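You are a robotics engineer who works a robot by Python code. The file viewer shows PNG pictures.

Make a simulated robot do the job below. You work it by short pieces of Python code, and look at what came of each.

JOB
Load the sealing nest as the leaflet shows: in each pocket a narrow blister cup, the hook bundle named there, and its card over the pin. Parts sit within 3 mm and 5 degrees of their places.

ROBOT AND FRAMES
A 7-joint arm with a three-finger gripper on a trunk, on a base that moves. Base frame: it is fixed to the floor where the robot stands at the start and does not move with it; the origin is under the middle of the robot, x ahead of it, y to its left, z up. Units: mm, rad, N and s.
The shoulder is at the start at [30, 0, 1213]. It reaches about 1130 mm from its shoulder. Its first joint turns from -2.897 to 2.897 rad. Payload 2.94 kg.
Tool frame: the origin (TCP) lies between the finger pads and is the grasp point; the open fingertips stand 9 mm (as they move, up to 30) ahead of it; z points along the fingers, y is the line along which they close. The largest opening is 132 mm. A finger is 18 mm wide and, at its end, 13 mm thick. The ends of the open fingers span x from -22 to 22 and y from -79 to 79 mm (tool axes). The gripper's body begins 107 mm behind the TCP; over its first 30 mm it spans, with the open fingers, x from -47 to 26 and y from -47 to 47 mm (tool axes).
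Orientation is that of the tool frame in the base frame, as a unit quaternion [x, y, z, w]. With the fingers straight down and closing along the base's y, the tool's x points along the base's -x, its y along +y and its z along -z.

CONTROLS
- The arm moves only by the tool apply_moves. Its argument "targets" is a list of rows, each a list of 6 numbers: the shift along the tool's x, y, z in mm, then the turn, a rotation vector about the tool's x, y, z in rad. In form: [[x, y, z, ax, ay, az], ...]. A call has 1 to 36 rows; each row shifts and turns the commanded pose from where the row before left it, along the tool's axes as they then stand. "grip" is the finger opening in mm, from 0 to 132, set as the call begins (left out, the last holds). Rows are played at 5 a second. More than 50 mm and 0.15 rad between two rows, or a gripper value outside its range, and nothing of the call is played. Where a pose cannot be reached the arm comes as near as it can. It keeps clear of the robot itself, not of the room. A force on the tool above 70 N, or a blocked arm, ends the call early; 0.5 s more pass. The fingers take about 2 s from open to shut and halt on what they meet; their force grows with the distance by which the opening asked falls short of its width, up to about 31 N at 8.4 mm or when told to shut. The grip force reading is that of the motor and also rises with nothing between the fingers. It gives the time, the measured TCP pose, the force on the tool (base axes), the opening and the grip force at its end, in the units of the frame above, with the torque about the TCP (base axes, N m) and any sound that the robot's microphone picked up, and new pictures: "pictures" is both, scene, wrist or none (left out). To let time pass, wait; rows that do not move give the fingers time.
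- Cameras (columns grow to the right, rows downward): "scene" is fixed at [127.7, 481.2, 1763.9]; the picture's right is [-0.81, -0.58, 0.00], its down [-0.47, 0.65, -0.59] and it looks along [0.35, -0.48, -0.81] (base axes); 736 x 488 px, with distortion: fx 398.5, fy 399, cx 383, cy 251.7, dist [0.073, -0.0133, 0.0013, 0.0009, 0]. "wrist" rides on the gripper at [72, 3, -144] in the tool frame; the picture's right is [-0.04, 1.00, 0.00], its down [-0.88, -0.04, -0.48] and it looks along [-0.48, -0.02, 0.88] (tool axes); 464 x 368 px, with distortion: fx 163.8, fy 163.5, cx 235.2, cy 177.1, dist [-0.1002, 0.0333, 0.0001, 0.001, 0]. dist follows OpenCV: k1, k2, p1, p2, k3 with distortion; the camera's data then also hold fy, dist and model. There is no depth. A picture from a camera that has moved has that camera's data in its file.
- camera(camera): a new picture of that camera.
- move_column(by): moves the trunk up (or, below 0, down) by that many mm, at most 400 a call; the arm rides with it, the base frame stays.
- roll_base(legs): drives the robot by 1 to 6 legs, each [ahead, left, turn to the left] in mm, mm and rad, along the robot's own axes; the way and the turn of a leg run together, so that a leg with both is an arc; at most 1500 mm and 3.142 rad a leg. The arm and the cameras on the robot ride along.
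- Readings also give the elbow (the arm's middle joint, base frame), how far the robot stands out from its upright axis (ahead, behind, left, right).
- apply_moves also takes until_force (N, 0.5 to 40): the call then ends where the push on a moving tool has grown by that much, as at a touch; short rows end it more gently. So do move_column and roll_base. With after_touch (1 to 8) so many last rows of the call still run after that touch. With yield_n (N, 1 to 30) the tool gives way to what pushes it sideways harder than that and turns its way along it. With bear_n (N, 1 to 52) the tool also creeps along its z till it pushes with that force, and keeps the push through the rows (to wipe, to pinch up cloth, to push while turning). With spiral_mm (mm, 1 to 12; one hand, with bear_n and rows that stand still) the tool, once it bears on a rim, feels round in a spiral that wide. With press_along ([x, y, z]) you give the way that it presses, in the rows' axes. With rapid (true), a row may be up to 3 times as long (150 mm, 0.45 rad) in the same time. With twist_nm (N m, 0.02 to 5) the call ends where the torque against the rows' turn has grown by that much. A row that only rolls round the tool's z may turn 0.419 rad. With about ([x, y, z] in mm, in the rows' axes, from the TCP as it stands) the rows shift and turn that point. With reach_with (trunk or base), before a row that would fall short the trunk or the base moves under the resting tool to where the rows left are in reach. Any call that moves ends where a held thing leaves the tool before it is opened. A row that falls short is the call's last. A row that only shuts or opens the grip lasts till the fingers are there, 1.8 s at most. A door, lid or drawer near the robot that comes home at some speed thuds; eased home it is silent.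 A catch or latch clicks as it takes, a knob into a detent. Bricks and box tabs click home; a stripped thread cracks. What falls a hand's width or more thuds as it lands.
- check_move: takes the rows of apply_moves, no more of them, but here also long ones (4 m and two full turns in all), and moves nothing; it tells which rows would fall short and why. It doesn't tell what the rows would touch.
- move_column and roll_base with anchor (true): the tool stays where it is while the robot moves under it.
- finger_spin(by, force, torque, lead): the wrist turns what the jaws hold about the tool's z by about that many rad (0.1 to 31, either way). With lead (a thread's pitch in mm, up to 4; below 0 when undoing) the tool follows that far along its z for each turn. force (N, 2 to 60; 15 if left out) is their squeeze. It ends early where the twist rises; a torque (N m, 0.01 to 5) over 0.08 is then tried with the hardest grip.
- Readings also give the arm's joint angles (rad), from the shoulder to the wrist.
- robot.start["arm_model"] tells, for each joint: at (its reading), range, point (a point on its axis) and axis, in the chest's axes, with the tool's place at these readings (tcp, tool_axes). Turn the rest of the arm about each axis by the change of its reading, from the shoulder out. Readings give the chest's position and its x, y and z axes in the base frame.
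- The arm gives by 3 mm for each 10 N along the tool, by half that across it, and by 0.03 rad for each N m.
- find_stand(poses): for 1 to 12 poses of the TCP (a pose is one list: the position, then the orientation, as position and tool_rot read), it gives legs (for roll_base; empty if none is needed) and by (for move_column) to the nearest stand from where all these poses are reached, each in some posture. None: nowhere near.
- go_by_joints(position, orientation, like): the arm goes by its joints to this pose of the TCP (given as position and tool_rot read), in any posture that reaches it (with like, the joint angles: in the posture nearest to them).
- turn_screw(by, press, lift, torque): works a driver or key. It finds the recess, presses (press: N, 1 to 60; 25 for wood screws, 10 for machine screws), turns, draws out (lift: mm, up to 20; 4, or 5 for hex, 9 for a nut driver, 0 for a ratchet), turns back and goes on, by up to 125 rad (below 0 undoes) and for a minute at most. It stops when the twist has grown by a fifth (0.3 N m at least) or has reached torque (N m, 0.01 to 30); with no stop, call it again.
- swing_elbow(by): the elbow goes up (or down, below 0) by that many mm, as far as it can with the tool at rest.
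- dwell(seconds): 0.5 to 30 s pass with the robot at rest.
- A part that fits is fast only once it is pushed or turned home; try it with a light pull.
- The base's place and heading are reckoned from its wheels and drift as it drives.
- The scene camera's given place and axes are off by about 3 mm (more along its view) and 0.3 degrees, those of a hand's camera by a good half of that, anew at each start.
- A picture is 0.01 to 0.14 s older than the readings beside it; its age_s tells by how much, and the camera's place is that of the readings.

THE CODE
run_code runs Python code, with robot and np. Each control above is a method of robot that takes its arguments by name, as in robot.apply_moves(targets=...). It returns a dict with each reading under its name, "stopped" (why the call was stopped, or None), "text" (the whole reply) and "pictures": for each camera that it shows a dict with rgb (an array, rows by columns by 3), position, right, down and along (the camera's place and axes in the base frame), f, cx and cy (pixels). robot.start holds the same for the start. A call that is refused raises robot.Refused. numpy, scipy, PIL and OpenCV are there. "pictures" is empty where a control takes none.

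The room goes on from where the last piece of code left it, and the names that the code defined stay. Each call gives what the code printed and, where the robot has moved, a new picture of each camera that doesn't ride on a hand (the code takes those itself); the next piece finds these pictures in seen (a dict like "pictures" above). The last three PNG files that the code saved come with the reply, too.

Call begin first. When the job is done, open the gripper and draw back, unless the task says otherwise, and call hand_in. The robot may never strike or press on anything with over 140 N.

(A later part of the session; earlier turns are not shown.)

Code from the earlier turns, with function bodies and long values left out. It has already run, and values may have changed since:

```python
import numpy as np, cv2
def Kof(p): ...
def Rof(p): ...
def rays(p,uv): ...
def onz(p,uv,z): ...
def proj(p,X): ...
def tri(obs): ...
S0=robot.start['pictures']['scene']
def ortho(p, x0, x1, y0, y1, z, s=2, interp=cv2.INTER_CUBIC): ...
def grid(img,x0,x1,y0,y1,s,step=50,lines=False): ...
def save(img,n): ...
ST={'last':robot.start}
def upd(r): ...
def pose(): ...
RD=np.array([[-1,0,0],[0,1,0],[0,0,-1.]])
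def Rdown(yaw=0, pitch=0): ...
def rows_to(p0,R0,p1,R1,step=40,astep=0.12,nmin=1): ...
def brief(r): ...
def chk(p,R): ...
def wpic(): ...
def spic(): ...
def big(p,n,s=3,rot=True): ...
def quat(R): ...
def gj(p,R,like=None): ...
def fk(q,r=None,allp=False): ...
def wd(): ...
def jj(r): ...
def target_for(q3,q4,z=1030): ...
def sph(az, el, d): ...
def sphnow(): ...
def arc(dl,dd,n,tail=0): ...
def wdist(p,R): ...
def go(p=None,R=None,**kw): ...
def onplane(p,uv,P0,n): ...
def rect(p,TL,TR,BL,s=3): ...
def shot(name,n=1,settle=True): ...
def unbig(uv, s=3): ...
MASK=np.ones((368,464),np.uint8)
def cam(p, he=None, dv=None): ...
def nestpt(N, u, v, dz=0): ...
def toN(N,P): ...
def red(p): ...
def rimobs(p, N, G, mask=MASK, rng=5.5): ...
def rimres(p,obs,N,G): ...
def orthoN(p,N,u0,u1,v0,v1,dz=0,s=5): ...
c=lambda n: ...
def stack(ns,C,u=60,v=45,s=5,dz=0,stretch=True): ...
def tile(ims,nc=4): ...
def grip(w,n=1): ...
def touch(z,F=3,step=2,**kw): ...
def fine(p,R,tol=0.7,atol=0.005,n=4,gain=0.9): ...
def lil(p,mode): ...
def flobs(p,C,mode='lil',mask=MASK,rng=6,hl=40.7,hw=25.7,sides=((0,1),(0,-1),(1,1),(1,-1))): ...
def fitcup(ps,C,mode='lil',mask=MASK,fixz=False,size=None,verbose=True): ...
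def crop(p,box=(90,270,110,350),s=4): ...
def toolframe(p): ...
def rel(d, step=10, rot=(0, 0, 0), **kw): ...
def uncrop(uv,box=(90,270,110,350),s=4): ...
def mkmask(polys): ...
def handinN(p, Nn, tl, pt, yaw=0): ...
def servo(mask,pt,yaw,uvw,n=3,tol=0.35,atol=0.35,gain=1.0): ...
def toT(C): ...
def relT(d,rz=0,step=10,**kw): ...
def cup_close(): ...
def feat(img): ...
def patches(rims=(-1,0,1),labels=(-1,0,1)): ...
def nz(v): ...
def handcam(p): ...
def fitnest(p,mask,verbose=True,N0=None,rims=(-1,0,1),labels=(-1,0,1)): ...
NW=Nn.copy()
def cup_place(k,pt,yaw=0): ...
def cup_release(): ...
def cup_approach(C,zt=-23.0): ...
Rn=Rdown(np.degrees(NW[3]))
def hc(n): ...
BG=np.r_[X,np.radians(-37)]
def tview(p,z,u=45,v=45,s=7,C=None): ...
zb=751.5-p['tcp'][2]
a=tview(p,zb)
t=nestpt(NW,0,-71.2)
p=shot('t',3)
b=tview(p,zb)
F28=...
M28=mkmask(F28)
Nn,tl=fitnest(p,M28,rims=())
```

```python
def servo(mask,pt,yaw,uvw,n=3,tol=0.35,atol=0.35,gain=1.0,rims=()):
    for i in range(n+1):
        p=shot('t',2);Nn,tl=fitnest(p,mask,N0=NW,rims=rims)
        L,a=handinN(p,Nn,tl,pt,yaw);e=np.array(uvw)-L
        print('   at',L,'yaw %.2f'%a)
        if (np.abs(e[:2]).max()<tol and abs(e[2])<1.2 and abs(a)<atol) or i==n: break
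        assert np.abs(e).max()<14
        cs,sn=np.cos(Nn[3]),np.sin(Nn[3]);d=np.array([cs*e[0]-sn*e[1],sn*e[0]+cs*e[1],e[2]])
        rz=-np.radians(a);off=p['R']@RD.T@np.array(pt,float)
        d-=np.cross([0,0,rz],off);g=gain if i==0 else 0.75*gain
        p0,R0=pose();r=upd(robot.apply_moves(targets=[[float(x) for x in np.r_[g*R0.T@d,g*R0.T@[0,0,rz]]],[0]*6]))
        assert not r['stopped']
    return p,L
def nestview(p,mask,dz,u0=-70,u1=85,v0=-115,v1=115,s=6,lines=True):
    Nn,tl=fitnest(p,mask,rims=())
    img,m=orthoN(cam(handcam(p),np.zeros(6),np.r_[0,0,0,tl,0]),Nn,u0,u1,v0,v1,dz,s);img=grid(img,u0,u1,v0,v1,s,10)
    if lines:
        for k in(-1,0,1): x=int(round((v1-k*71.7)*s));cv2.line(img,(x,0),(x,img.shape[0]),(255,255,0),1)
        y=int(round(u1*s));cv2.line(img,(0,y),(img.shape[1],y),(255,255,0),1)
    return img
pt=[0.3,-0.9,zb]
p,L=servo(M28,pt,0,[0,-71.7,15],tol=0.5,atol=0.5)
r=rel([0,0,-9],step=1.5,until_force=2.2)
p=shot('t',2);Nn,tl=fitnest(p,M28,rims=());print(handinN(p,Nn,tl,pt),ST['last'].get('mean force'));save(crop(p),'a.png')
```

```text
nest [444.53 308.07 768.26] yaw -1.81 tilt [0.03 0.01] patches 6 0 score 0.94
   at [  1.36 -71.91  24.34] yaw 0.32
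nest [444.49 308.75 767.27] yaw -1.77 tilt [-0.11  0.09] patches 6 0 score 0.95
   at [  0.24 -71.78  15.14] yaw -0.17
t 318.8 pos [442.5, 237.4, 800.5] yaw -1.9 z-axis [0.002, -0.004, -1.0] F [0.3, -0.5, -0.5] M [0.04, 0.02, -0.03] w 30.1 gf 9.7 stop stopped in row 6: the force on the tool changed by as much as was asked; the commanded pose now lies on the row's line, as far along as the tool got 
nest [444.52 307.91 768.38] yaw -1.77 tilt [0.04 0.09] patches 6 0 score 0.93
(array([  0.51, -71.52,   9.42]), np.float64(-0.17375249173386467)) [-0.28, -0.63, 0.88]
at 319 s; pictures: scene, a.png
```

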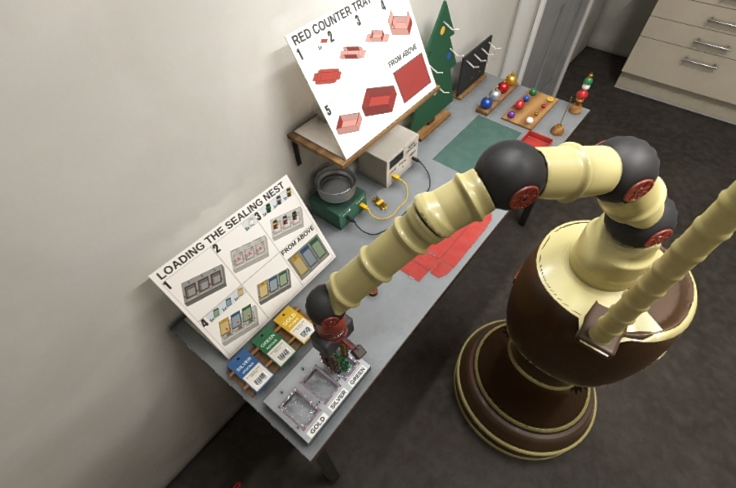

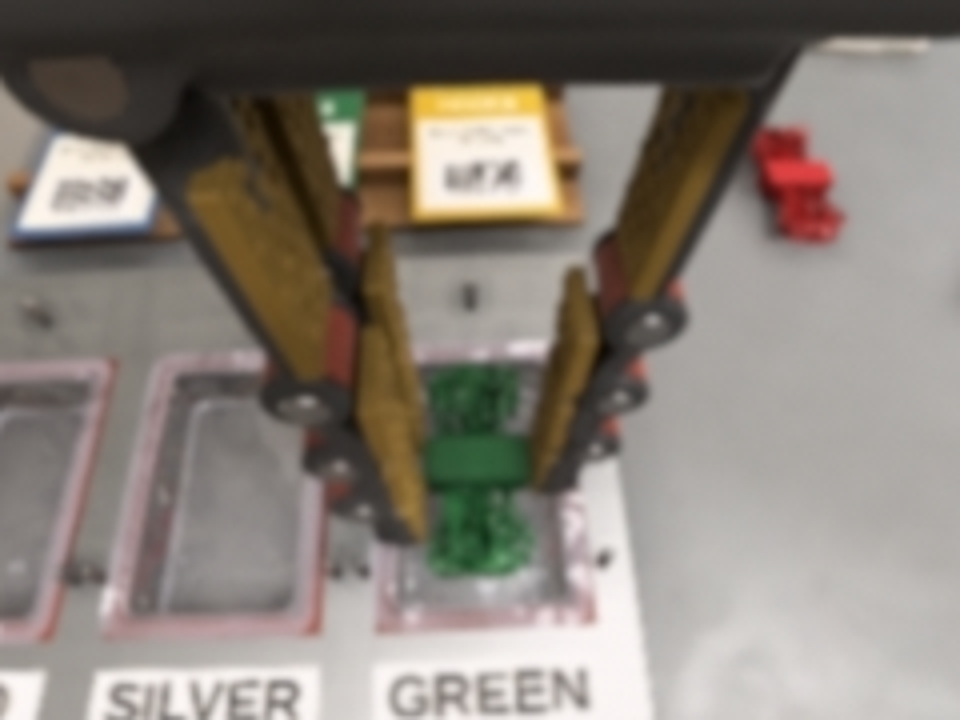

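```python
def bundle_release(k):
    rel([0,0,1.5]);grip(38,4)
    rel([0,0,25],step=5);grip(132,2)
    t=nestpt(NW,65,k*50);go([t[0],t[1],815],Rn)
    p=shot('t',3);return p
p=bundle_release(-1);save(nestview(p,MASK,-5),'a.png')
```

```text
t 319.6 pos [441.0, 236.8, 800.5] yaw -1.9 z-axis [0.002, -0.004, -1.0] F [0.5, -0.1, -0.4] M [0.03, 0.04, -0.02] w 30.1 gf 10.0 stop None 
t 321.0 pos [442.8, 238.3, 801.1] yaw -1.9 z-axis [0.006, -0.002, -1.0] F [-0.5, -0.2, -0.5] M [-0.03, -0.02, 0.0] w 37.3 gf 0.0 stop None 
t 322.4 pos [442.3, 236.7, 826.7] yaw -1.9 z-axis [0.006, -0.002, -1.0] F [1.1, 0.1, -0.4] M [0.01, 0.0, 0.0] w 37.3 gf 0.1 stop None 
t 324.4 pos [442.0, 236.4, 826.7] yaw -1.9 z-axis [0.006, -0.004, -1.0] F [0.1, 0.0, -0.1] M [0.01, 0.01, 0.02] w 131.7 gf 0.0 stop None 
t 325.3 pos [506.7, 257.0, 815.2] yaw -2.1 z-axis [-0.006, 0.002, -1.0] F [-0.7, -0.1, -0.2] M [0.03, -0.02, 0.0] w 131.7 gf 0.0 stop None 
nest [443.77 308.11 767.72] yaw -1.79 tilt [-0.28 -0.07] patches 6 0 score 0.91
at 326 s; pictures: scene, a.png
```

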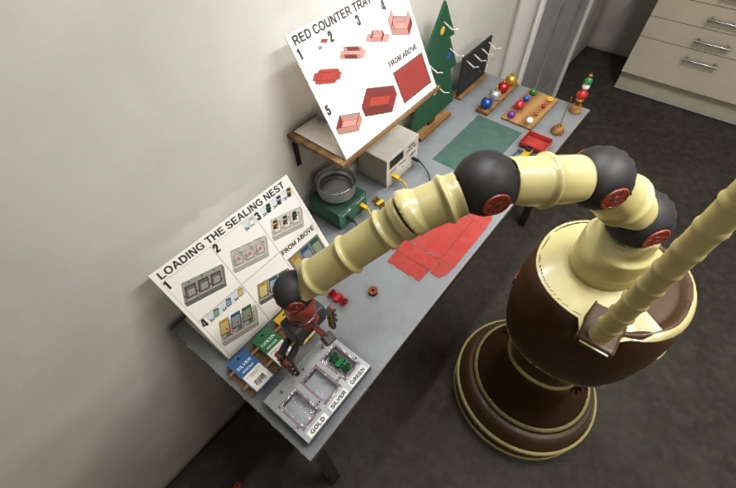

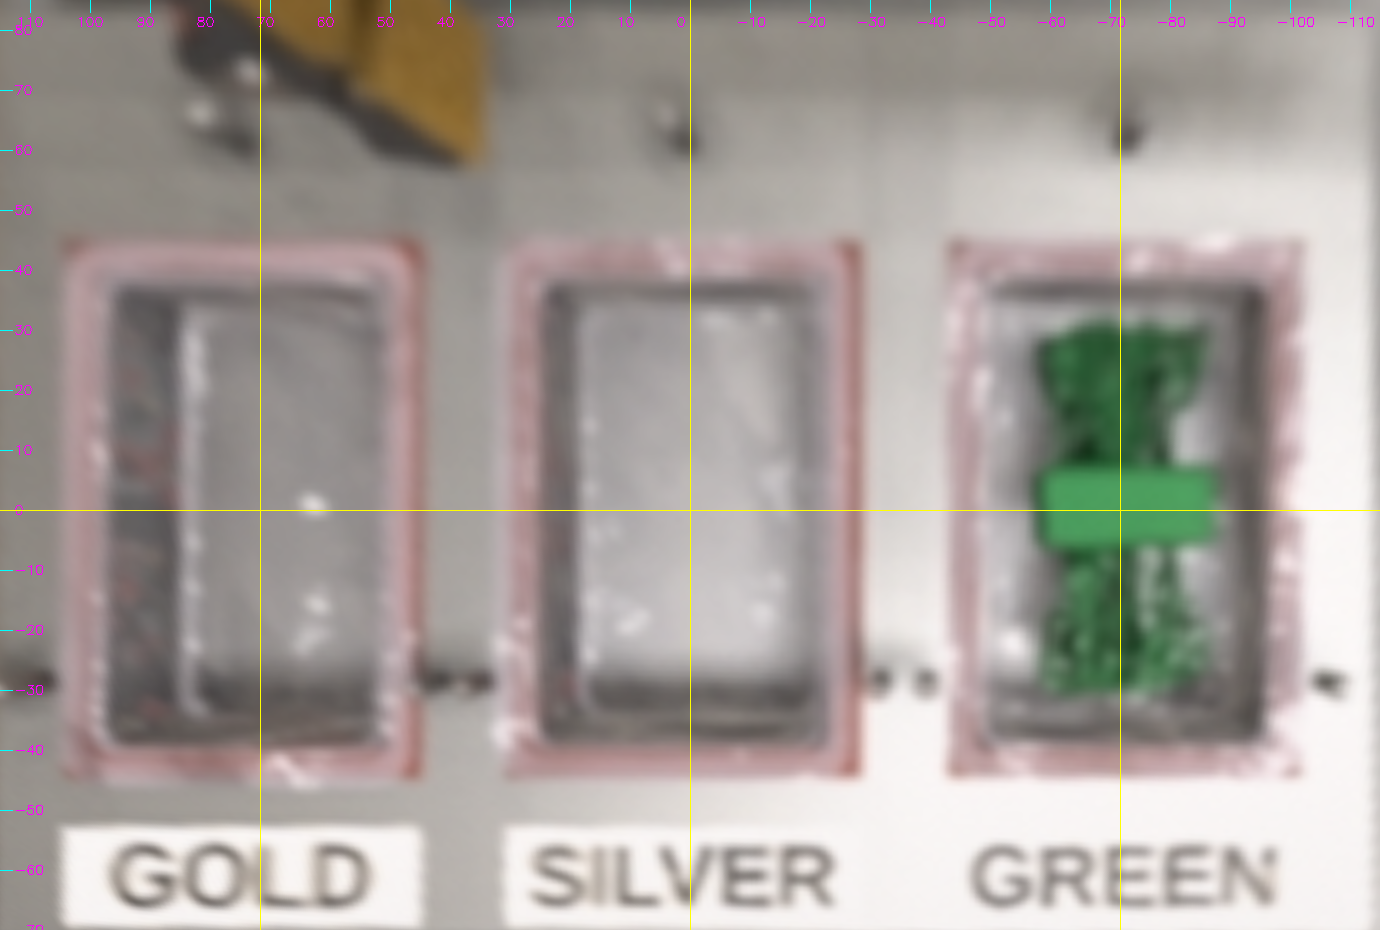

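```python
go([490,230,880],Rn)
go([500,-200,890],Rdown(-40),step=45,grip=46)
go([500,-640,880],Rdown(-95),step=45)
go([496,-701,825],Rdown(-104),step=20);jj(ST['last'])
p=shot('t',3);a=tview(p,752.5-p['tcp'][2]);big(p,'b.png',2);save(a,'a.png')
```

```text
t 326.6 pos [491.8, 231.6, 882.0] yaw -1.9 z-axis [-0.002, 0.004, -1.0] F [0.1, -0.5, 0.7] M [0.01, 0.03, -0.01] w 131.7 gf 0.2 stop None 
t 329.0 pos [501.6, -201.3, 890.4] yaw -40.0 z-axis [0.006, -0.002, -1.0] F [-0.6, 0.5, 0.2] M [-0.05, 0.0, 0.01] w 45.7 gf 0.1 stop None 
t 331.6 pos [499.1, -639.5, 880.8] yaw -94.9 z-axis [-0.004, 0.002, -1.0] F [0.1, -0.6, 0.4] M [-0.06, 0.0, 0.02] w 45.7 gf 0.0 stop None 
t 333.7 pos [495.3, -700.0, 823.6] yaw -103.8 z-axis [0.002, -0.006, -1.0] F [0.1, 0.4, 0.6] M [0.01, 0.0, -0.01] w 45.7 gf 0.1 stop None 
[495.3, -700.0, 823.6] [0.681, 0.452, 0.583, 1.41, -0.002, 0.689, 1.133] [-8.0, -317.7, 1104.4] 608.0  None
at 334 s; pictures: scene, b.png, a.png
```

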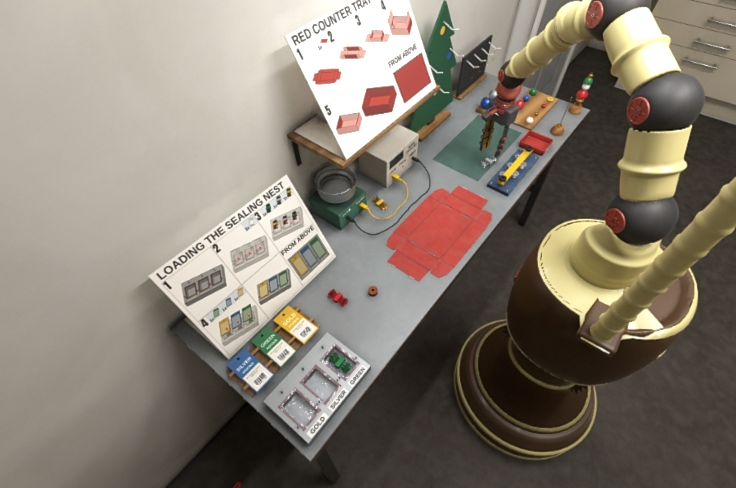

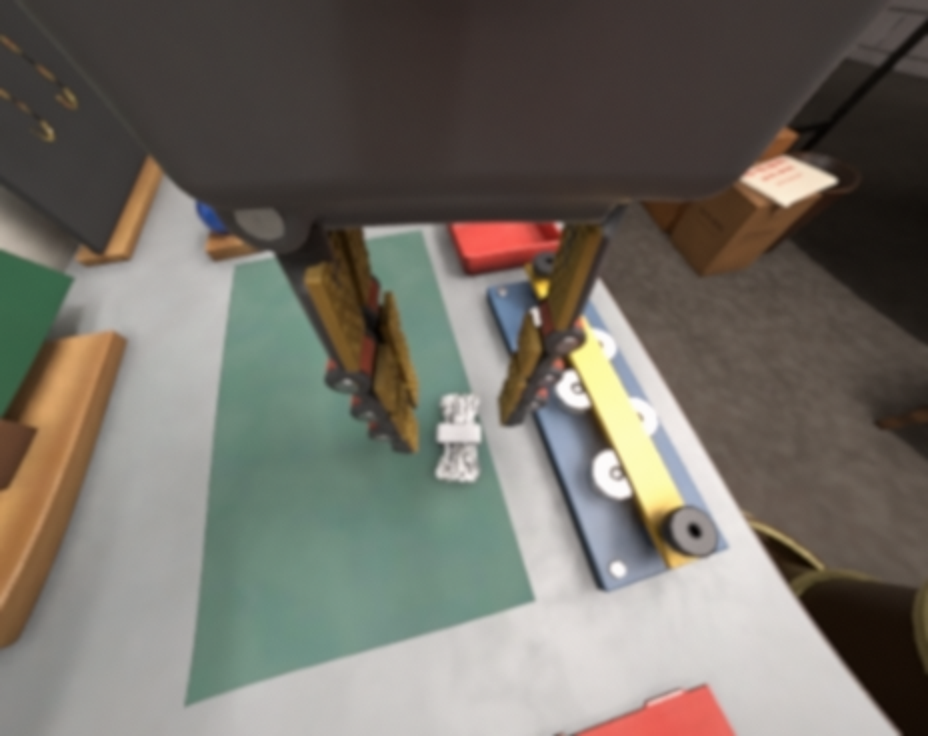

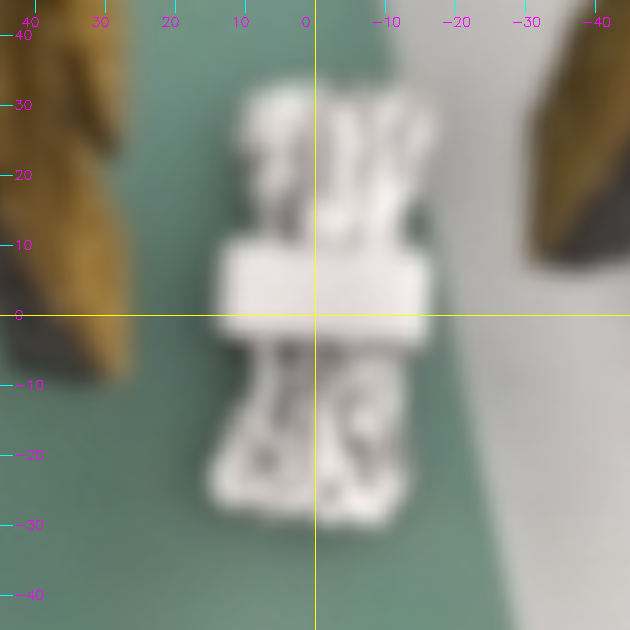

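```python
relT([2.7,-1.2,0],np.radians(-3.3))
relT([0,0,-32],step=8)
p=shot('t',3);a=tview(p,752.5-p['tcp'][2]);save(a,'a.png');print(p['tcp'])
```

```text
t 334.8 pos [493.5, -705.0, 823.3] yaw -107.2 z-axis [-0.002, -0.001, -1.0] F [0.0, 0.3, 0.2] M [-0.01, -0.03, 0.02] w 45.7 gf 0.1 stop None 
t 336.1 pos [494.4, -703.3, 793.1] yaw -107.2 z-axis [-0.002, -0.001, -1.0] F [0.1, -0.2, 0.1] M [0.0, 0.0, -0.02] w 45.7 gf 0.1 stop None 
[ 494.3 -703.3  793. ]
at 337 s; pictures: scene, a.png
```

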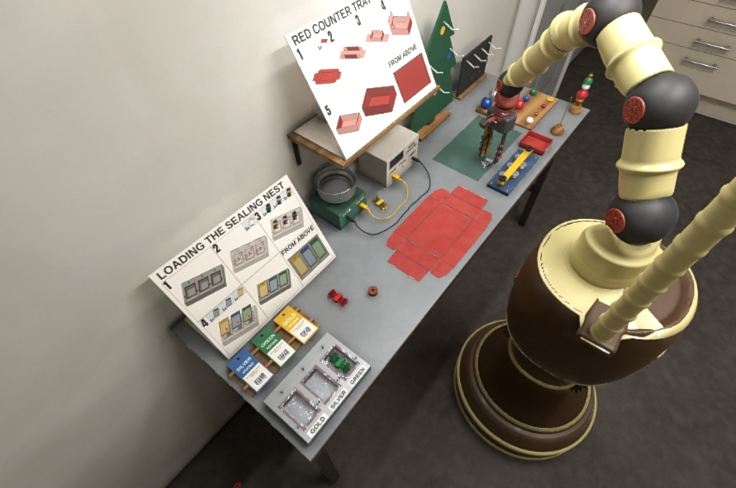

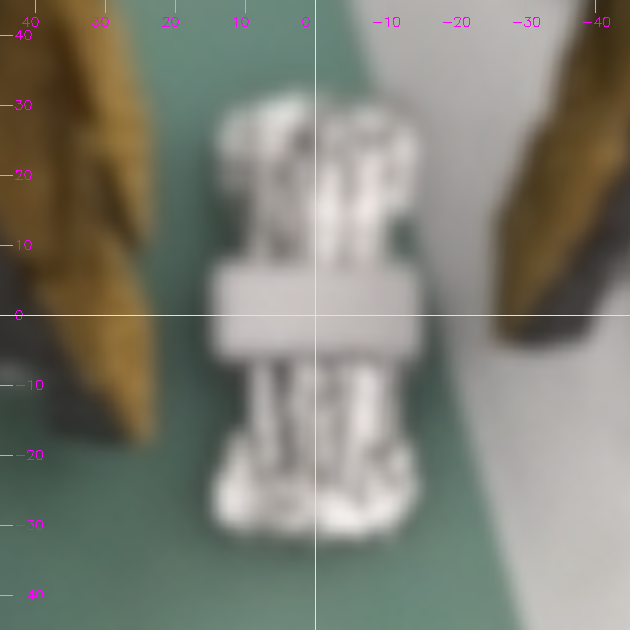

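```python
r=relT([0.2,0.3,774.8-793],step=3,until_force=3);assert not r['stopped']
p=shot('t',3);zb=752.5-p['tcp'][2];a=tview(p,zb);print(p['tcp'])
grip(34,2);r=grip(27,3);assert r['grip_force']>4
rel([0,0,40],step=6)
p=shot('t',3);b=tview(p,zb);save(np.hstack([a,b]),'a.png')
```

```text
t 338.5 pos [494.3, -703.8, 773.8] yaw -107.2 z-axis [-0.002, -0.001, -1.0] F [0.3, 0.6, 0.6] M [-0.02, 0.04, 0.01] w 45.7 gf 0.0 stop None 
[ 494.2 -703.8  773.9]
t 339.9 pos [494.5, -703.8, 773.9] yaw -107.2 z-axis [-0.002, -0.001, -1.0] F [-0.4, -0.7, 0.3] M [-0.02, -0.01, 0.02] w 33.7 gf 0.1 stop None 
t 341.1 pos [493.9, -703.7, 774.6] yaw -107.2 z-axis [0.004, -0.005, -1.0] F [1.3, -1.1, 2.2] M [0.1, 0.01, 0.02] w 30.0 gf 8.5 stop None 
t 342.9 pos [493.6, -703.2, 813.6] yaw -107.2 z-axis [0.002, -0.006, -1.0] F [-0.3, 0.1, 0.1] M [0.01, 0.02, 0.0] w 30.0 gf 8.6 stop None
at 343 s; pictures: scene, a.png
```

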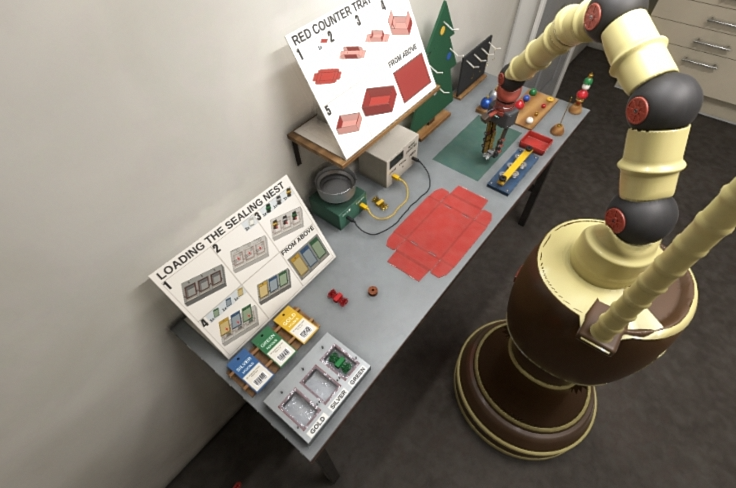

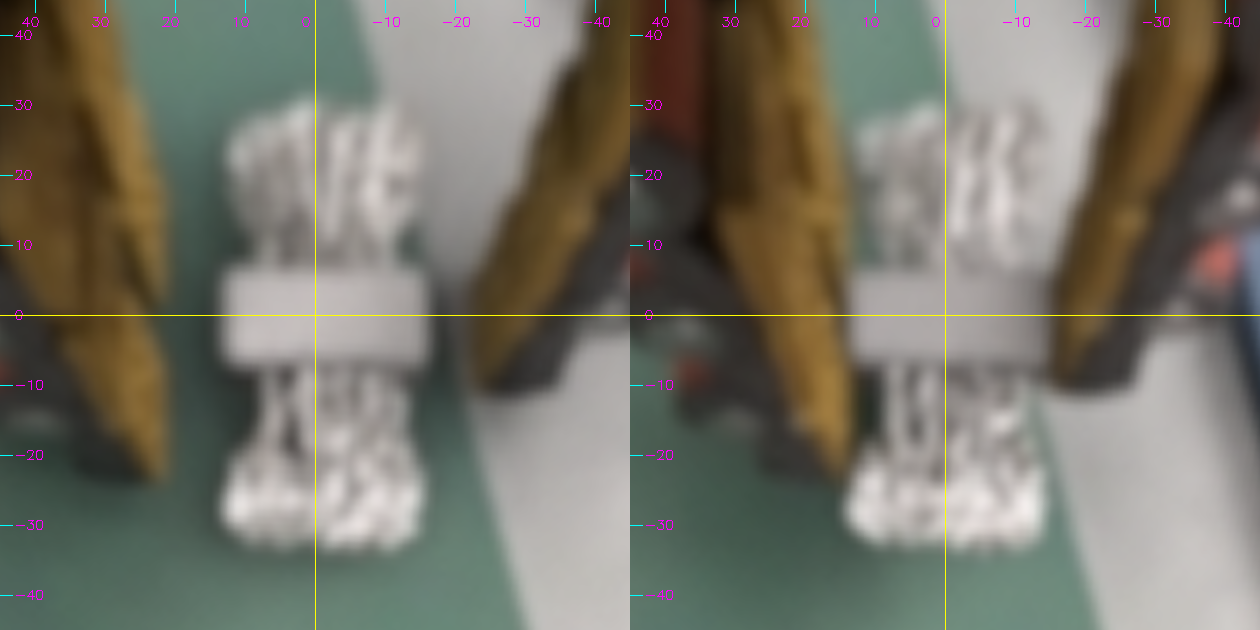

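```python
def bundle_place(k,pt,yaw):
    t=nestpt(NW,0,k*71.7+.5);go([t[0],t[1],845],Rn,step=30)
    go([t[0],t[1],815],Rn,step=10)
    p,L=servo(M28,pt,yaw,[0,k*71.7+0.4,37.5+pt[2]],n=4,tol=0.55,atol=0.6)
    a=tview(p,pt[2])
    r=rel([0,0,-9],step=1.5,until_force=2.2)
    p=shot('t',2);Nn,tl=fitnest(p,M28,rims=());print(handinN(p,Nn,tl,pt,yaw),ST['last'].get('mean force'));save(np.hstack([a,tview(p,pt[2])]),'b.png')
pt=[-0.3,-0.7,zb]
go([500,-640,880],Rdown(-95),step=30)
go([500,-250,890],Rdown(-40),step=35)
go([480,100,880],Rn,step=35)
bundle_place(0,pt,np.radians(-.6))
```

```text
t 344.7 pos [500.1, -640.7, 880.7] yaw -94.9 z-axis [0.004, 0.001, -1.0] F [-0.5, 0.1, -0.5] M [0.03, 0.0, -0.02] w 30.0 gf 8.4 stop None 
t 348.2 pos [501.8, -249.1, 890.0] yaw -40.2 z-axis [-0.004, 0.001, -1.0] F [0.4, -0.8, -0.5] M [0.02, 0.01, 0.0] w 30.0 gf 8.3 stop None 
t 350.8 pos [478.6, 99.1, 883.5] yaw -1.7 z-axis [0.0, 0.002, -1.0] F [-0.3, -0.1, -0.1] M [0.04, -0.02, 0.04] w 30.0 gf 9.2 stop None 
t 353.5 pos [443.8, 311.9, 838.9] yaw -1.7 z-axis [0.0, 0.002, -1.0] F [0.3, -0.2, -0.1] M [0.04, 0.01, -0.01] w 30.0 gf 8.1 stop None 
t 355.2 pos [447.2, 306.0, 816.6] yaw -2.2 z-axis [0.0, 0.0, -1.0] F [-0.6, 0.3, -0.6] M [0.05, -0.02, -0.05] w 30.0 gf 8.5 stop None 
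nest [444.16 308.23 768.06] yaw -1.79 tilt [0.02 0.02] patches 6 0 score 0.94
   at [ 2.8  -2.64 27.14] yaw -0.98
nest [443.89 309.12 767.38] yaw -1.80 tilt [-0.09  0.02] patches 6 0 score 0.94
   at [-0.52  0.47 16.72] yaw 0.05
t 358.5 pos [443.6, 310.3, 798.9] yaw -1.1 z-axis [0.0, 0.0, -1.0] F [0.0, 0.0, -0.1] M [0.01, 0.01, 0.0] w 30.0 gf 8.6 stop stopped in row 5: the force on the tool changed by as much as was asked; the commanded pose now lies on the row's line, as far along as the tool got 
nest [444.1  308.83 766.76] yaw -1.80 tilt [-0.14 -0.  ] patches 6 0 score 0.93
(array([-0.84,  0.74, 10.74]), np.float64(0.055716866077261576)) [-0.38, 0.09, -0.04]
at 359 s; pictures: scene, b.png
```

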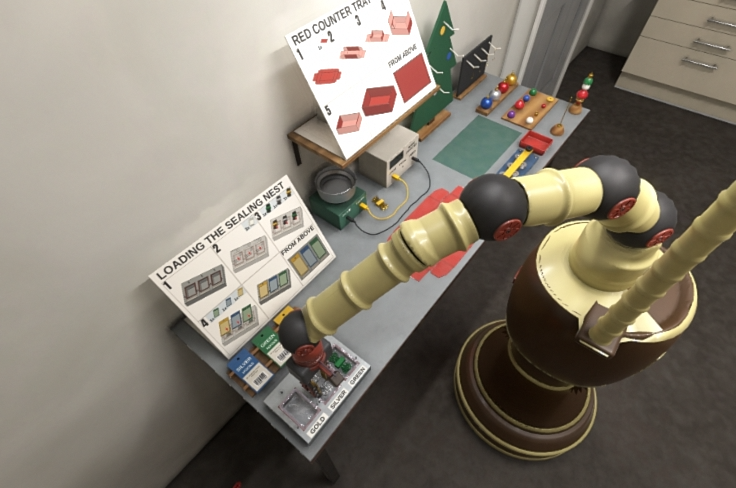

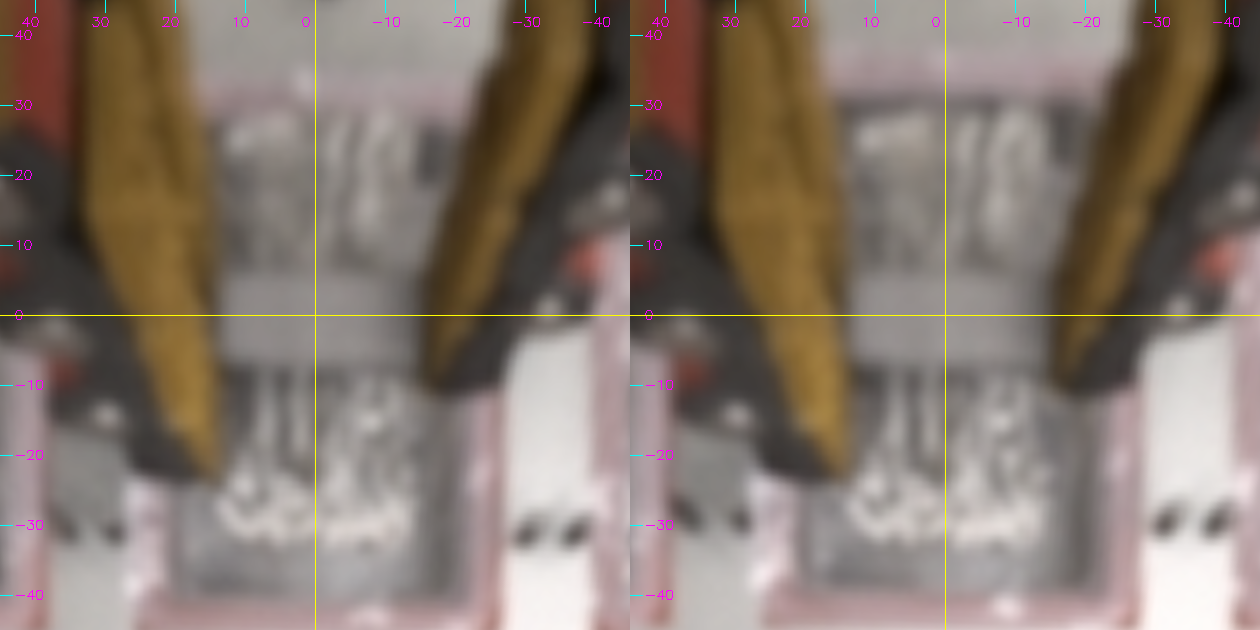

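```python
p=bundle_release(0);save(nestview(p,MASK,-5),'a.png')
go([490,230,880],Rn)
go([560,-200,880],Rdown(0),step=45,grip=46)
go([640,-285,860],Rdown(-5),step=30);jj(ST['last'])
p=shot('go0',3);big(p,'b.png')
```

```text
t 359.6 pos [444.3, 309.5, 801.5] yaw -1.1 z-axis [0.0, 0.0, -1.0] F [0.3, -0.2, 0.5] M [-0.02, 0.01, 0.04] w 30.0 gf 8.4 stop None 
t 360.9 pos [444.5, 309.9, 801.4] yaw -1.1 z-axis [-0.002, -0.002, -1.0] F [0.5, 0.3, -0.2] M [-0.01, 0.04, 0.01] w 37.6 gf 0.0 stop None 
t 362.2 pos [442.5, 310.7, 826.7] yaw -1.1 z-axis [-0.002, -0.002, -1.0] F [0.2, 0.5, -0.3] M [0.01, 0.01, 0.02] w 37.6 gf 0.0 stop None 
t 364.2 pos [442.7, 311.0, 827.2] yaw -1.3 z-axis [-0.002, -0.004, -1.0] F [0.4, 0.6, 0.1] M [-0.02, -0.01, 0.0] w 131.9 gf 0.1 stop None 
t 365.1 pos [511.5, 304.9, 816.1] yaw -1.6 z-axis [-0.004, -0.004, -1.0] F [0.6, 0.4, -0.5] M [-0.04, -0.03, 0.02] w 131.9 gf 0.0 stop None 
nest [444.1  307.77 767.7 ] yaw -1.74 tilt [-0.06 -0.07] patches 6 0 score 0.88
t 366.6 pos [490.4, 232.1, 881.0] yaw -2.3 z-axis [0.004, 0.006, -1.0] F [-0.2, 0.8, -0.8] M [-0.03, -0.01, 0.0] w 131.9 gf 0.1 stop None 
t 369.1 pos [556.8, -200.2, 882.3] yaw 0.5 z-axis [-0.004, -0.002, -1.0] F [0.4, -0.5, 0.4] M [-0.04, 0.02, 0.0] w 45.7 gf 0.0 stop None 
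t 370.7 pos [631.6, -275.1, 862.1] yaw -4.7 z-axis [-0.004, 0.004, -1.0] F [-0.6, -0.9, -0.2] M [0.02, -0.04, -0.02] w 45.7 gf 0.2 stop stopped in row 5: the arm was blocked (hand on something outside); the commanded pose is now the measured one 
clock: 370.7
position: [631.6, -275.1, 862.1]
tool_rot: [0.041, 0.999, 0.002, -0.002]
contact_force: [-0.6, -0.9, -0.2]
moment: [0.02, -0.04, -0.02]
width: 45.7
grip_force: 0.2
joint angles: [-0.063, 0.41, 0.555, 1.415, 0.007, 0.759, 0.138]
elbow: [312.5, -292.4, 1402.8]
joints allow a turn about the tool's z of: [2.793, -3.142]
the wrist leant on something, up to 23 N
trunk travel left (down, up): [-169.0, 371.0]
robot x, y, heading: [-14.9, -315.8, 0.001]
stands out: [700.0, 270.0, 276.0, 270.0]
chest position: [-7.7, -314.3, 1104.0]
chest axes: [[1.0, 0.0006, -0.0043], [-0.0006, 1.0, -0.0012], [0.0043, 0.0012, 1.0]]
stops so far: 2
stopped in row 5: the arm was blocked (hand on something outside); the commanded pose is now the measured one
Traceback (most recent call last):
  File "code62", line 5, in <module>
    go([640,-285,860],Rdown(-5),step=30);jj(ST['last'])
    ~~^^^^^^^^^^^^^^^^^^^^^^^^^^^^^^^^^^
  File "code20", line 12, in go
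    return _go(p,R,**kw)
  File "code6", line 16, in go
    if strict: raise RuntimeError('move fell short')
               ^^^^^^^^^^^^^^^^^^^^^^^^^^^^^^^^^^^^^
RuntimeError: move fell short
at 371 s; pictures: scene, a.png
```

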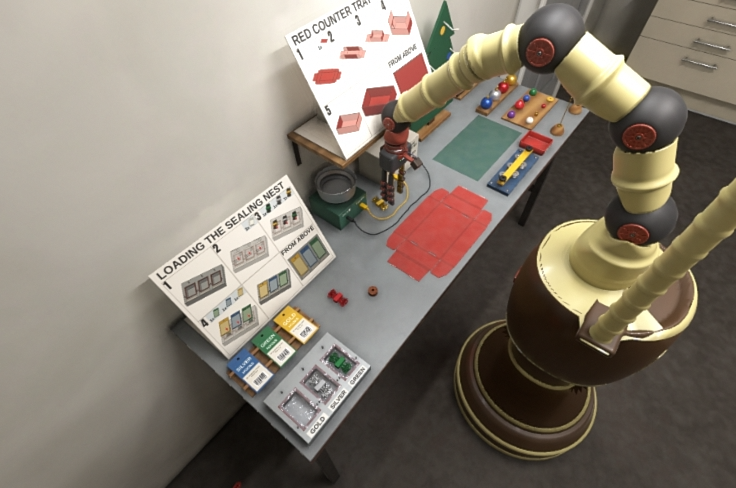

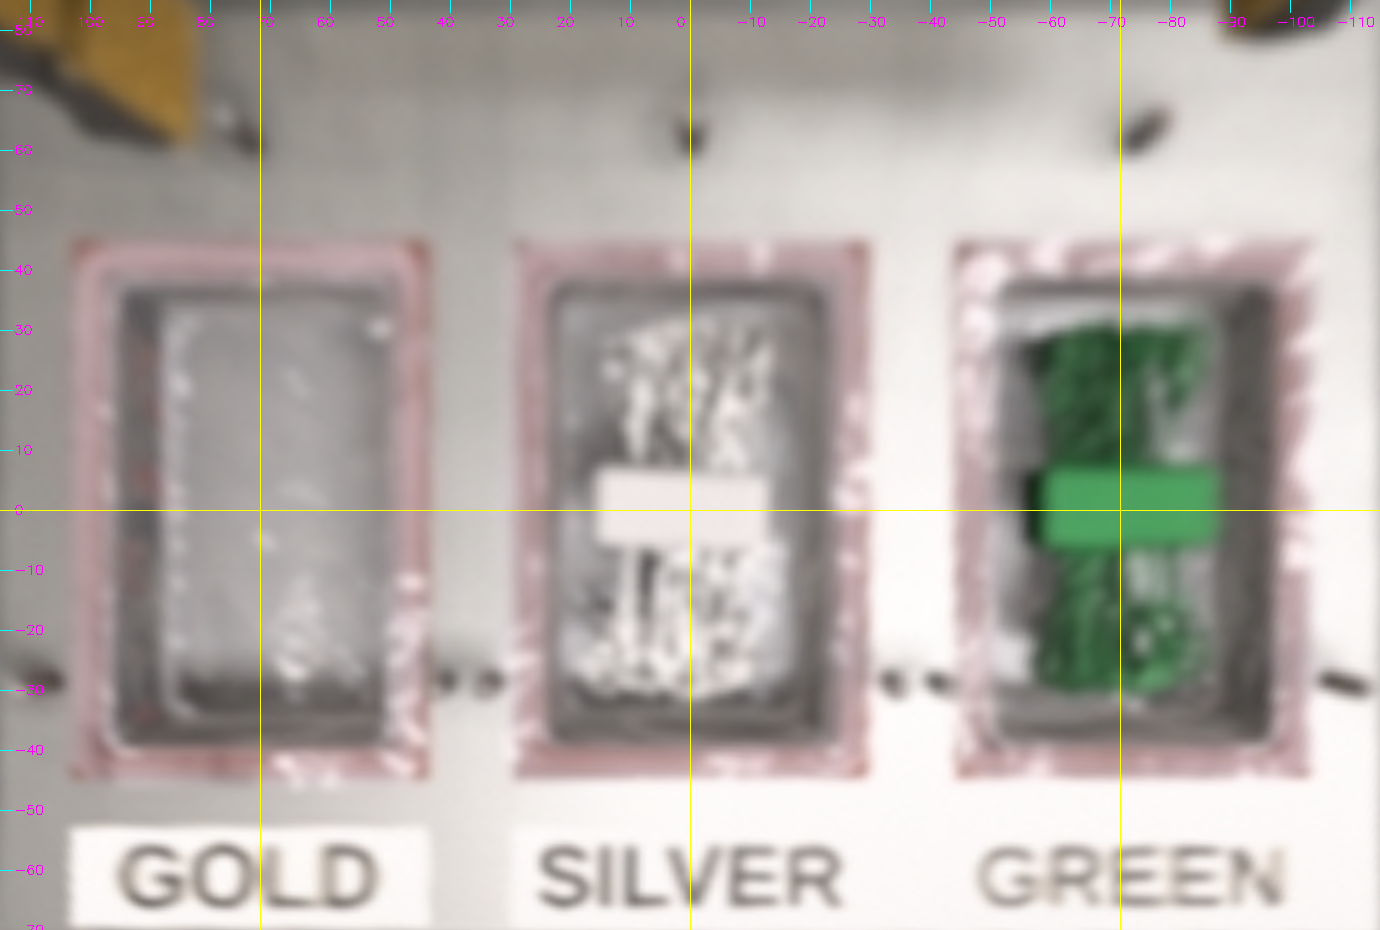

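```python
go([560,-210,880],Rdown(0),step=15)
go([450,-100,900],Rdown(0),step=30)
s=spic()
A=S0['rgb'][0:240,260:480];B=s['rgb'][0:240,260:480]
gA=A.astype(float);gB=B.astype(float);gB*=np.median(gA)/np.median(gB)
D=np.clip(np.abs(gA-gB)*4,0,255).astype(np.uint8)
save(cv2.resize(np.hstack([A,B,D]),None,fx=3,fy=3,interpolation=cv2.INTER_CUBIC),'a.png')
```

```text
t 372.7 pos [560.0, -209.8, 879.4] yaw 0.0 z-axis [-0.002, -0.006, -1.0] F [0.0, 0.2, 0.1] M [-0.01, 0.0, 0.02] w 45.7 gf 0.0 stop None 
t 374.4 pos [449.9, -99.0, 898.5] yaw 0.0 z-axis [0.004, 0.002, -1.0] F [0.4, 0.1, -0.4] M [-0.02, 0.0, 0.01] w 45.7 gf 0.0 stop None
at 374 s; pictures: scene, a.png
```

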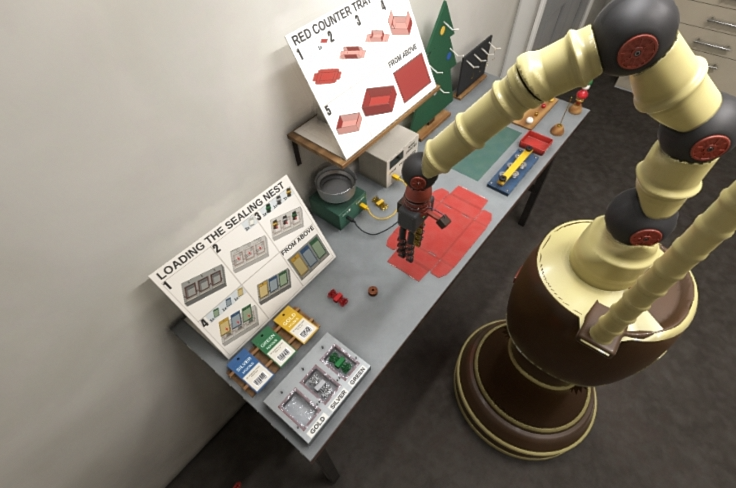

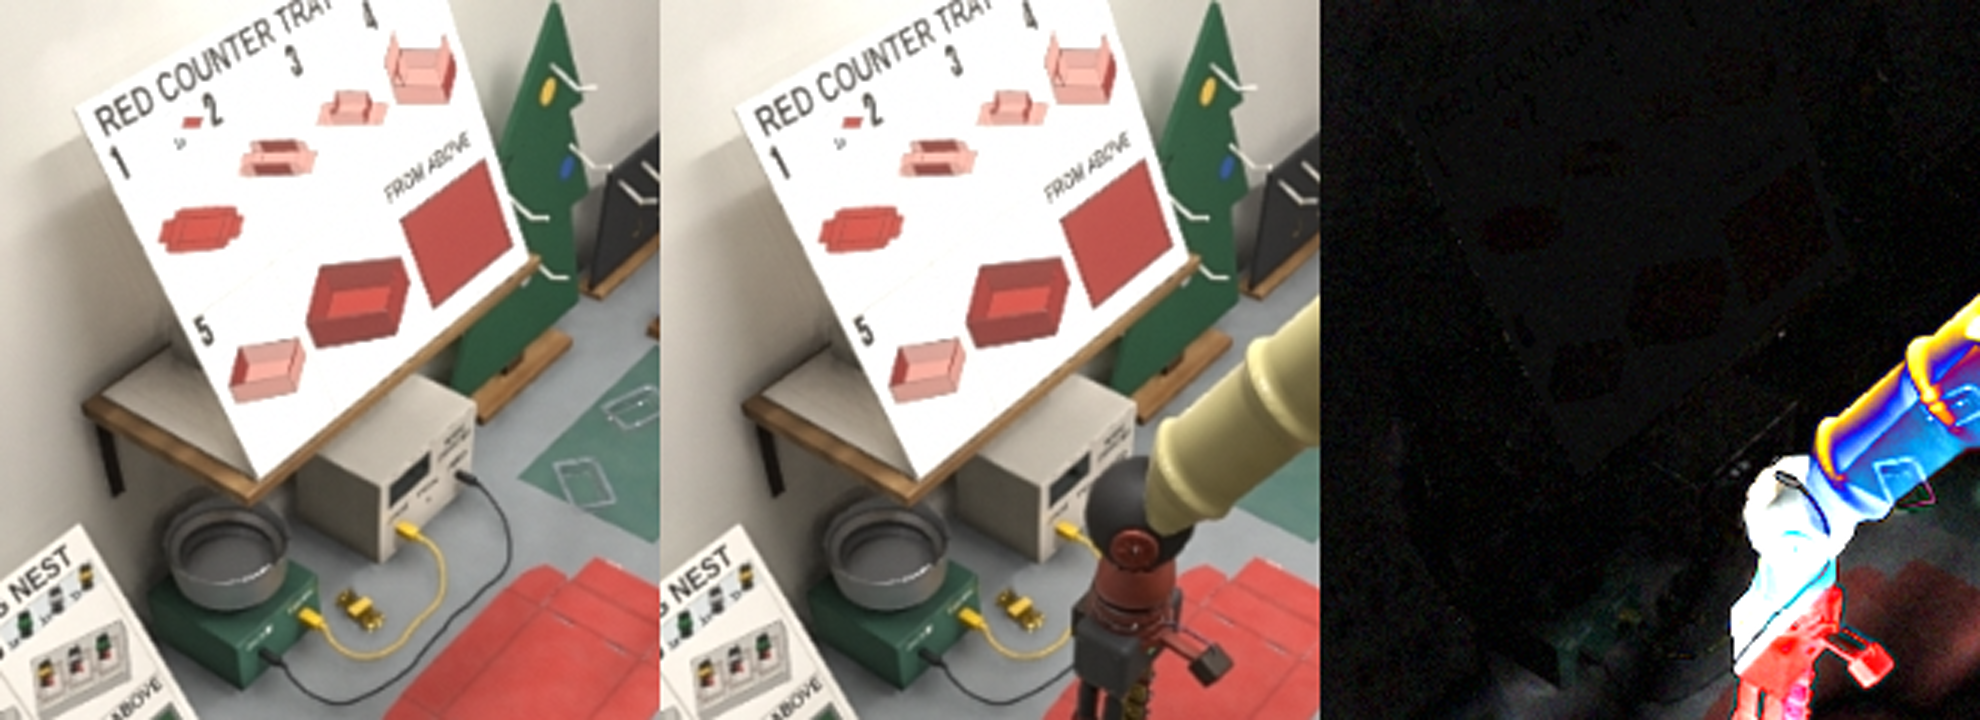

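```python
go([520,-150,1000],Rdown(0,45),grip=132);jj(ST['last'])
p=shot('sh0',3);big(p,'a.png')
go([520,-330,900],Rdown(0,50));jj(ST['last'])
p=shot('sh1',3);big(p,'b.png')
save(cv2.resize(S0['rgb'][70:190,275:455],None,fx=7,fy=7,interpolation=cv2.INTER_CUBIC),'c.png')
```

```text
t 376.3 pos [520.6, -150.1, 1000.9] yaw 0.6 z-axis [0.704, 0.013, -0.71] F [-0.1, -1.1, -0.4] M [-0.02, 0.03, 0.0] w 132.2 gf 0.6 stop None 
[520.6, -150.1, 1000.9] [-0.475, -0.703, 1.304, 1.7, -1.236, 0.337, 1.566] [-10.4, -313.6, 1103.2] 362.0  None
t 378.7 pos [520.4, -306.4, 911.8] yaw -0.6 z-axis [0.757, -0.016, -0.654] F [-0.1, -0.6, 0.2] M [0.06, 0.01, -0.02] w 131.9 gf 0.0 stop None 
clock: 378.7
position: [520.4, -306.4, 911.8]
tool_rot: [0.002, 0.909, -0.008, 0.416]
contact_force: [-0.1, -0.6, 0.2]
moment: [0.06, 0.01, -0.02]
width: 131.9
grip_force: 0.0
joint angles: [-0.037, -0.922, 1.635, 1.721, -2.855, 0.159, 2.88]
elbow: [16.1, -316.8, 1376.5]
out of reach, approached as far as the arm can: row 6 (row 6: joint 3, 5 at its end (1 is at the shoulder); short by 24.0 mm and 0.017 rad)
joints allow a turn about the tool's z of: [0.175, -5.76]
trunk travel left (down, up): [-169.0, 371.0]
robot x, y, heading: [-14.9, -315.8, 0.003]
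stands out: [555.0, 270.0, 276.0, 270.0]
chest position: [-10.2, -314.2, 1097.6]
chest axes: [[1.0, 0.0009, -0.0018], [-0.0009, 1.0, -0.0009], [0.0018, 0.0009, 1.0]]
stops so far: 2
Traceback (most recent call last):
  File "code64", line 4, in <module>
    go([520,-330,900],Rdown(0,50));jj(ST['last'])
    ~~^^^^^^^^^^^^^^^^^^^^^^^^^^^^
  File "code20", line 12, in go
    return _go(p,R,**kw)
  File "code6", line 16, in go
    if strict: raise RuntimeError('move fell short')
               ^^^^^^^^^^^^^^^^^^^^^^^^^^^^^^^^^^^^^
RuntimeError: move fell short
at 379 s; pictures: scene, a.png
```

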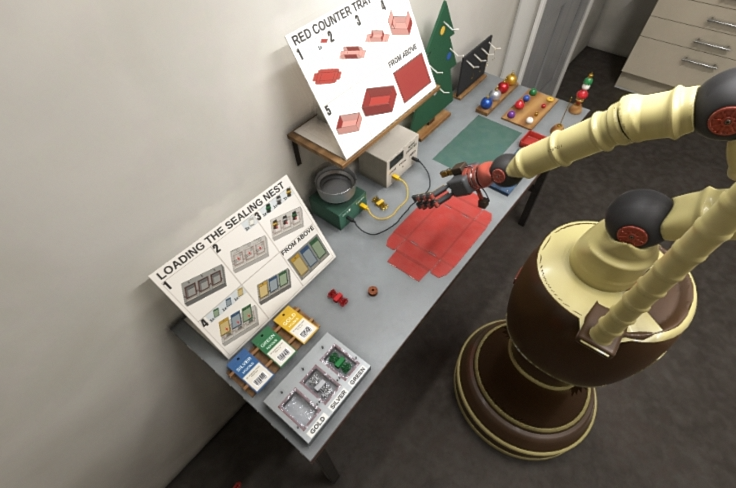

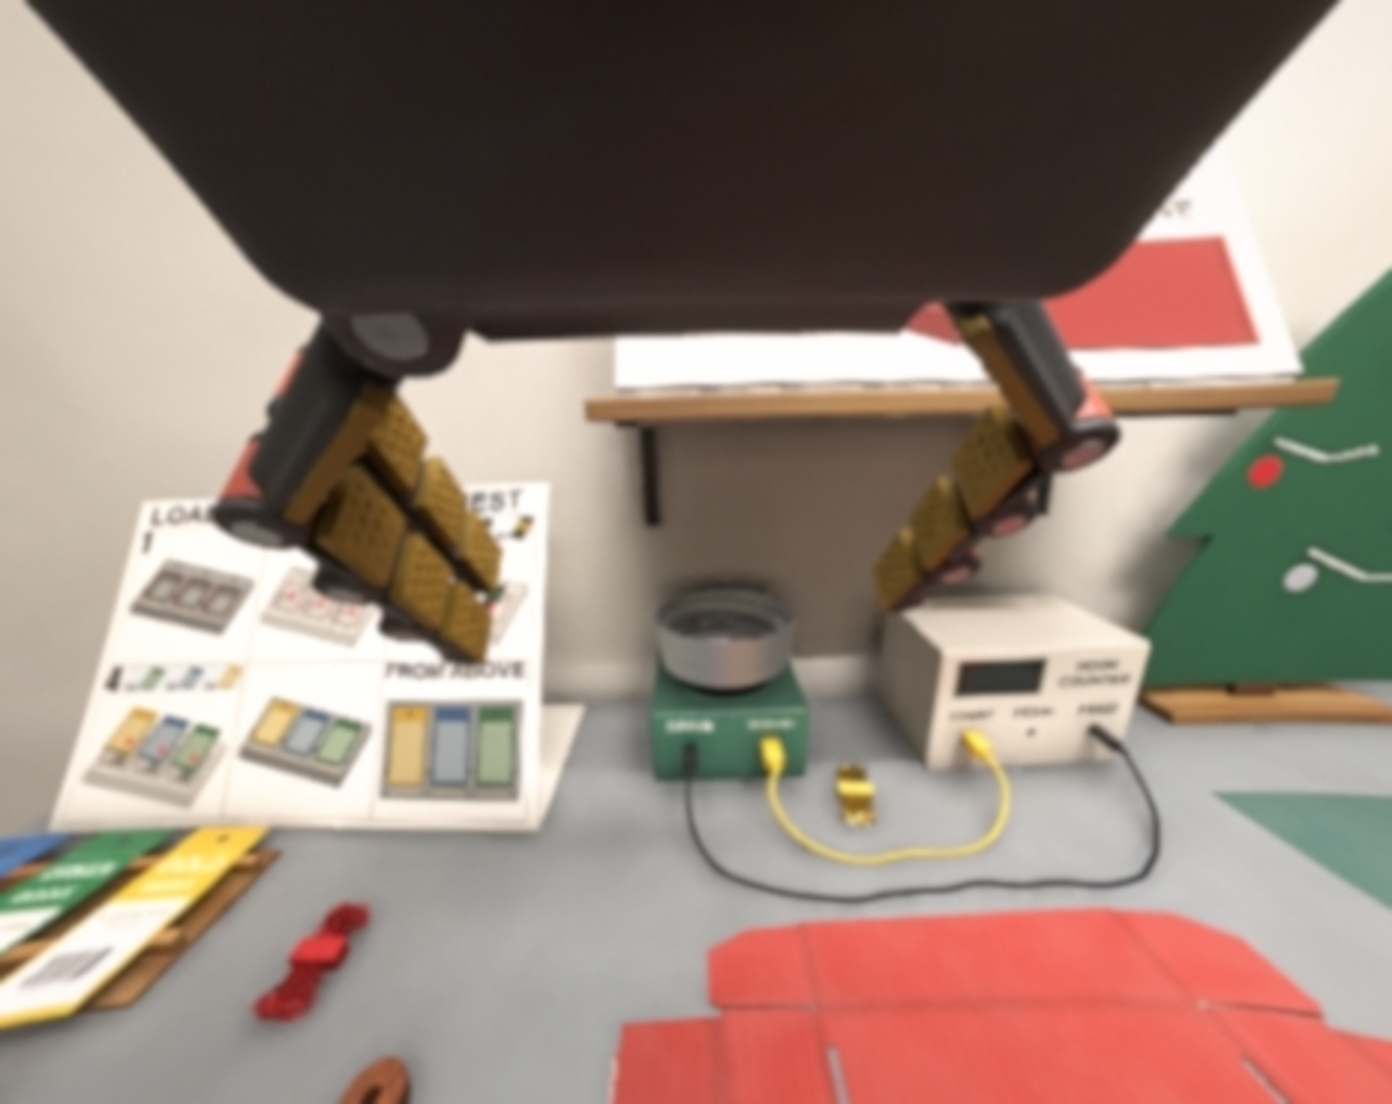

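```python
p=shot('sh1',3);big(p,'b.png')
go([520,-230,960],Rdown(0,47),step=15);jj(ST['last'])
go([520,-150,1000],Rdown(0,45),step=15);jj(ST['last'])
go([500,-100,950],Rdown(0,0),step=15,astep=0.08);jj(ST['last'])
save(cv2.resize(S0['rgb'][70:190,275:455],None,fx=7,fy=7,interpolation=cv2.INTER_CUBIC),'c.png')
```

```text
t 381.0 pos [518.5, -233.0, 961.5] yaw -0.6 z-axis [0.726, -0.009, -0.688] F [-0.3, 0.3, -0.2] M [-0.02, 0.0, 0.01] w 131.6 gf 0.0 stop None 
[518.5, -233.0, 961.5] [-0.267, -0.653, 1.295, 1.847, -2.183, 0.246, 2.388] [-9.5, -312.2, 1116.2] 316.2  None
t 382.9 pos [520.6, -149.6, 999.6] yaw 0.2 z-axis [0.712, 0.006, -0.702] F [-0.6, -0.4, -0.5] M [-0.03, -0.02, -0.03] w 131.6 gf 0.1 stop None 
[520.6, -149.6, 999.6] [-0.482, -0.398, 0.941, 1.946, -1.812, 0.339, 2.178] [-9.5, -311.7, 1116.2] 355.7  None
t 385.3 pos [499.3, -101.2, 951.1] yaw 0.5 z-axis [-0.002, -0.002, -1.0] F [-0.3, 1.3, 0.3] M [0.0, 0.01, 0.01] w 131.6 gf 0.1 stop None 
[499.3, -101.2, 951.1] [-0.417, 0.368, 0.098, 1.957, 0.002, 0.716, 0.41] [-7.1, -312.4, 1115.9] 531.8  None
at 385 s; pictures: scene, b.png, c.png
```

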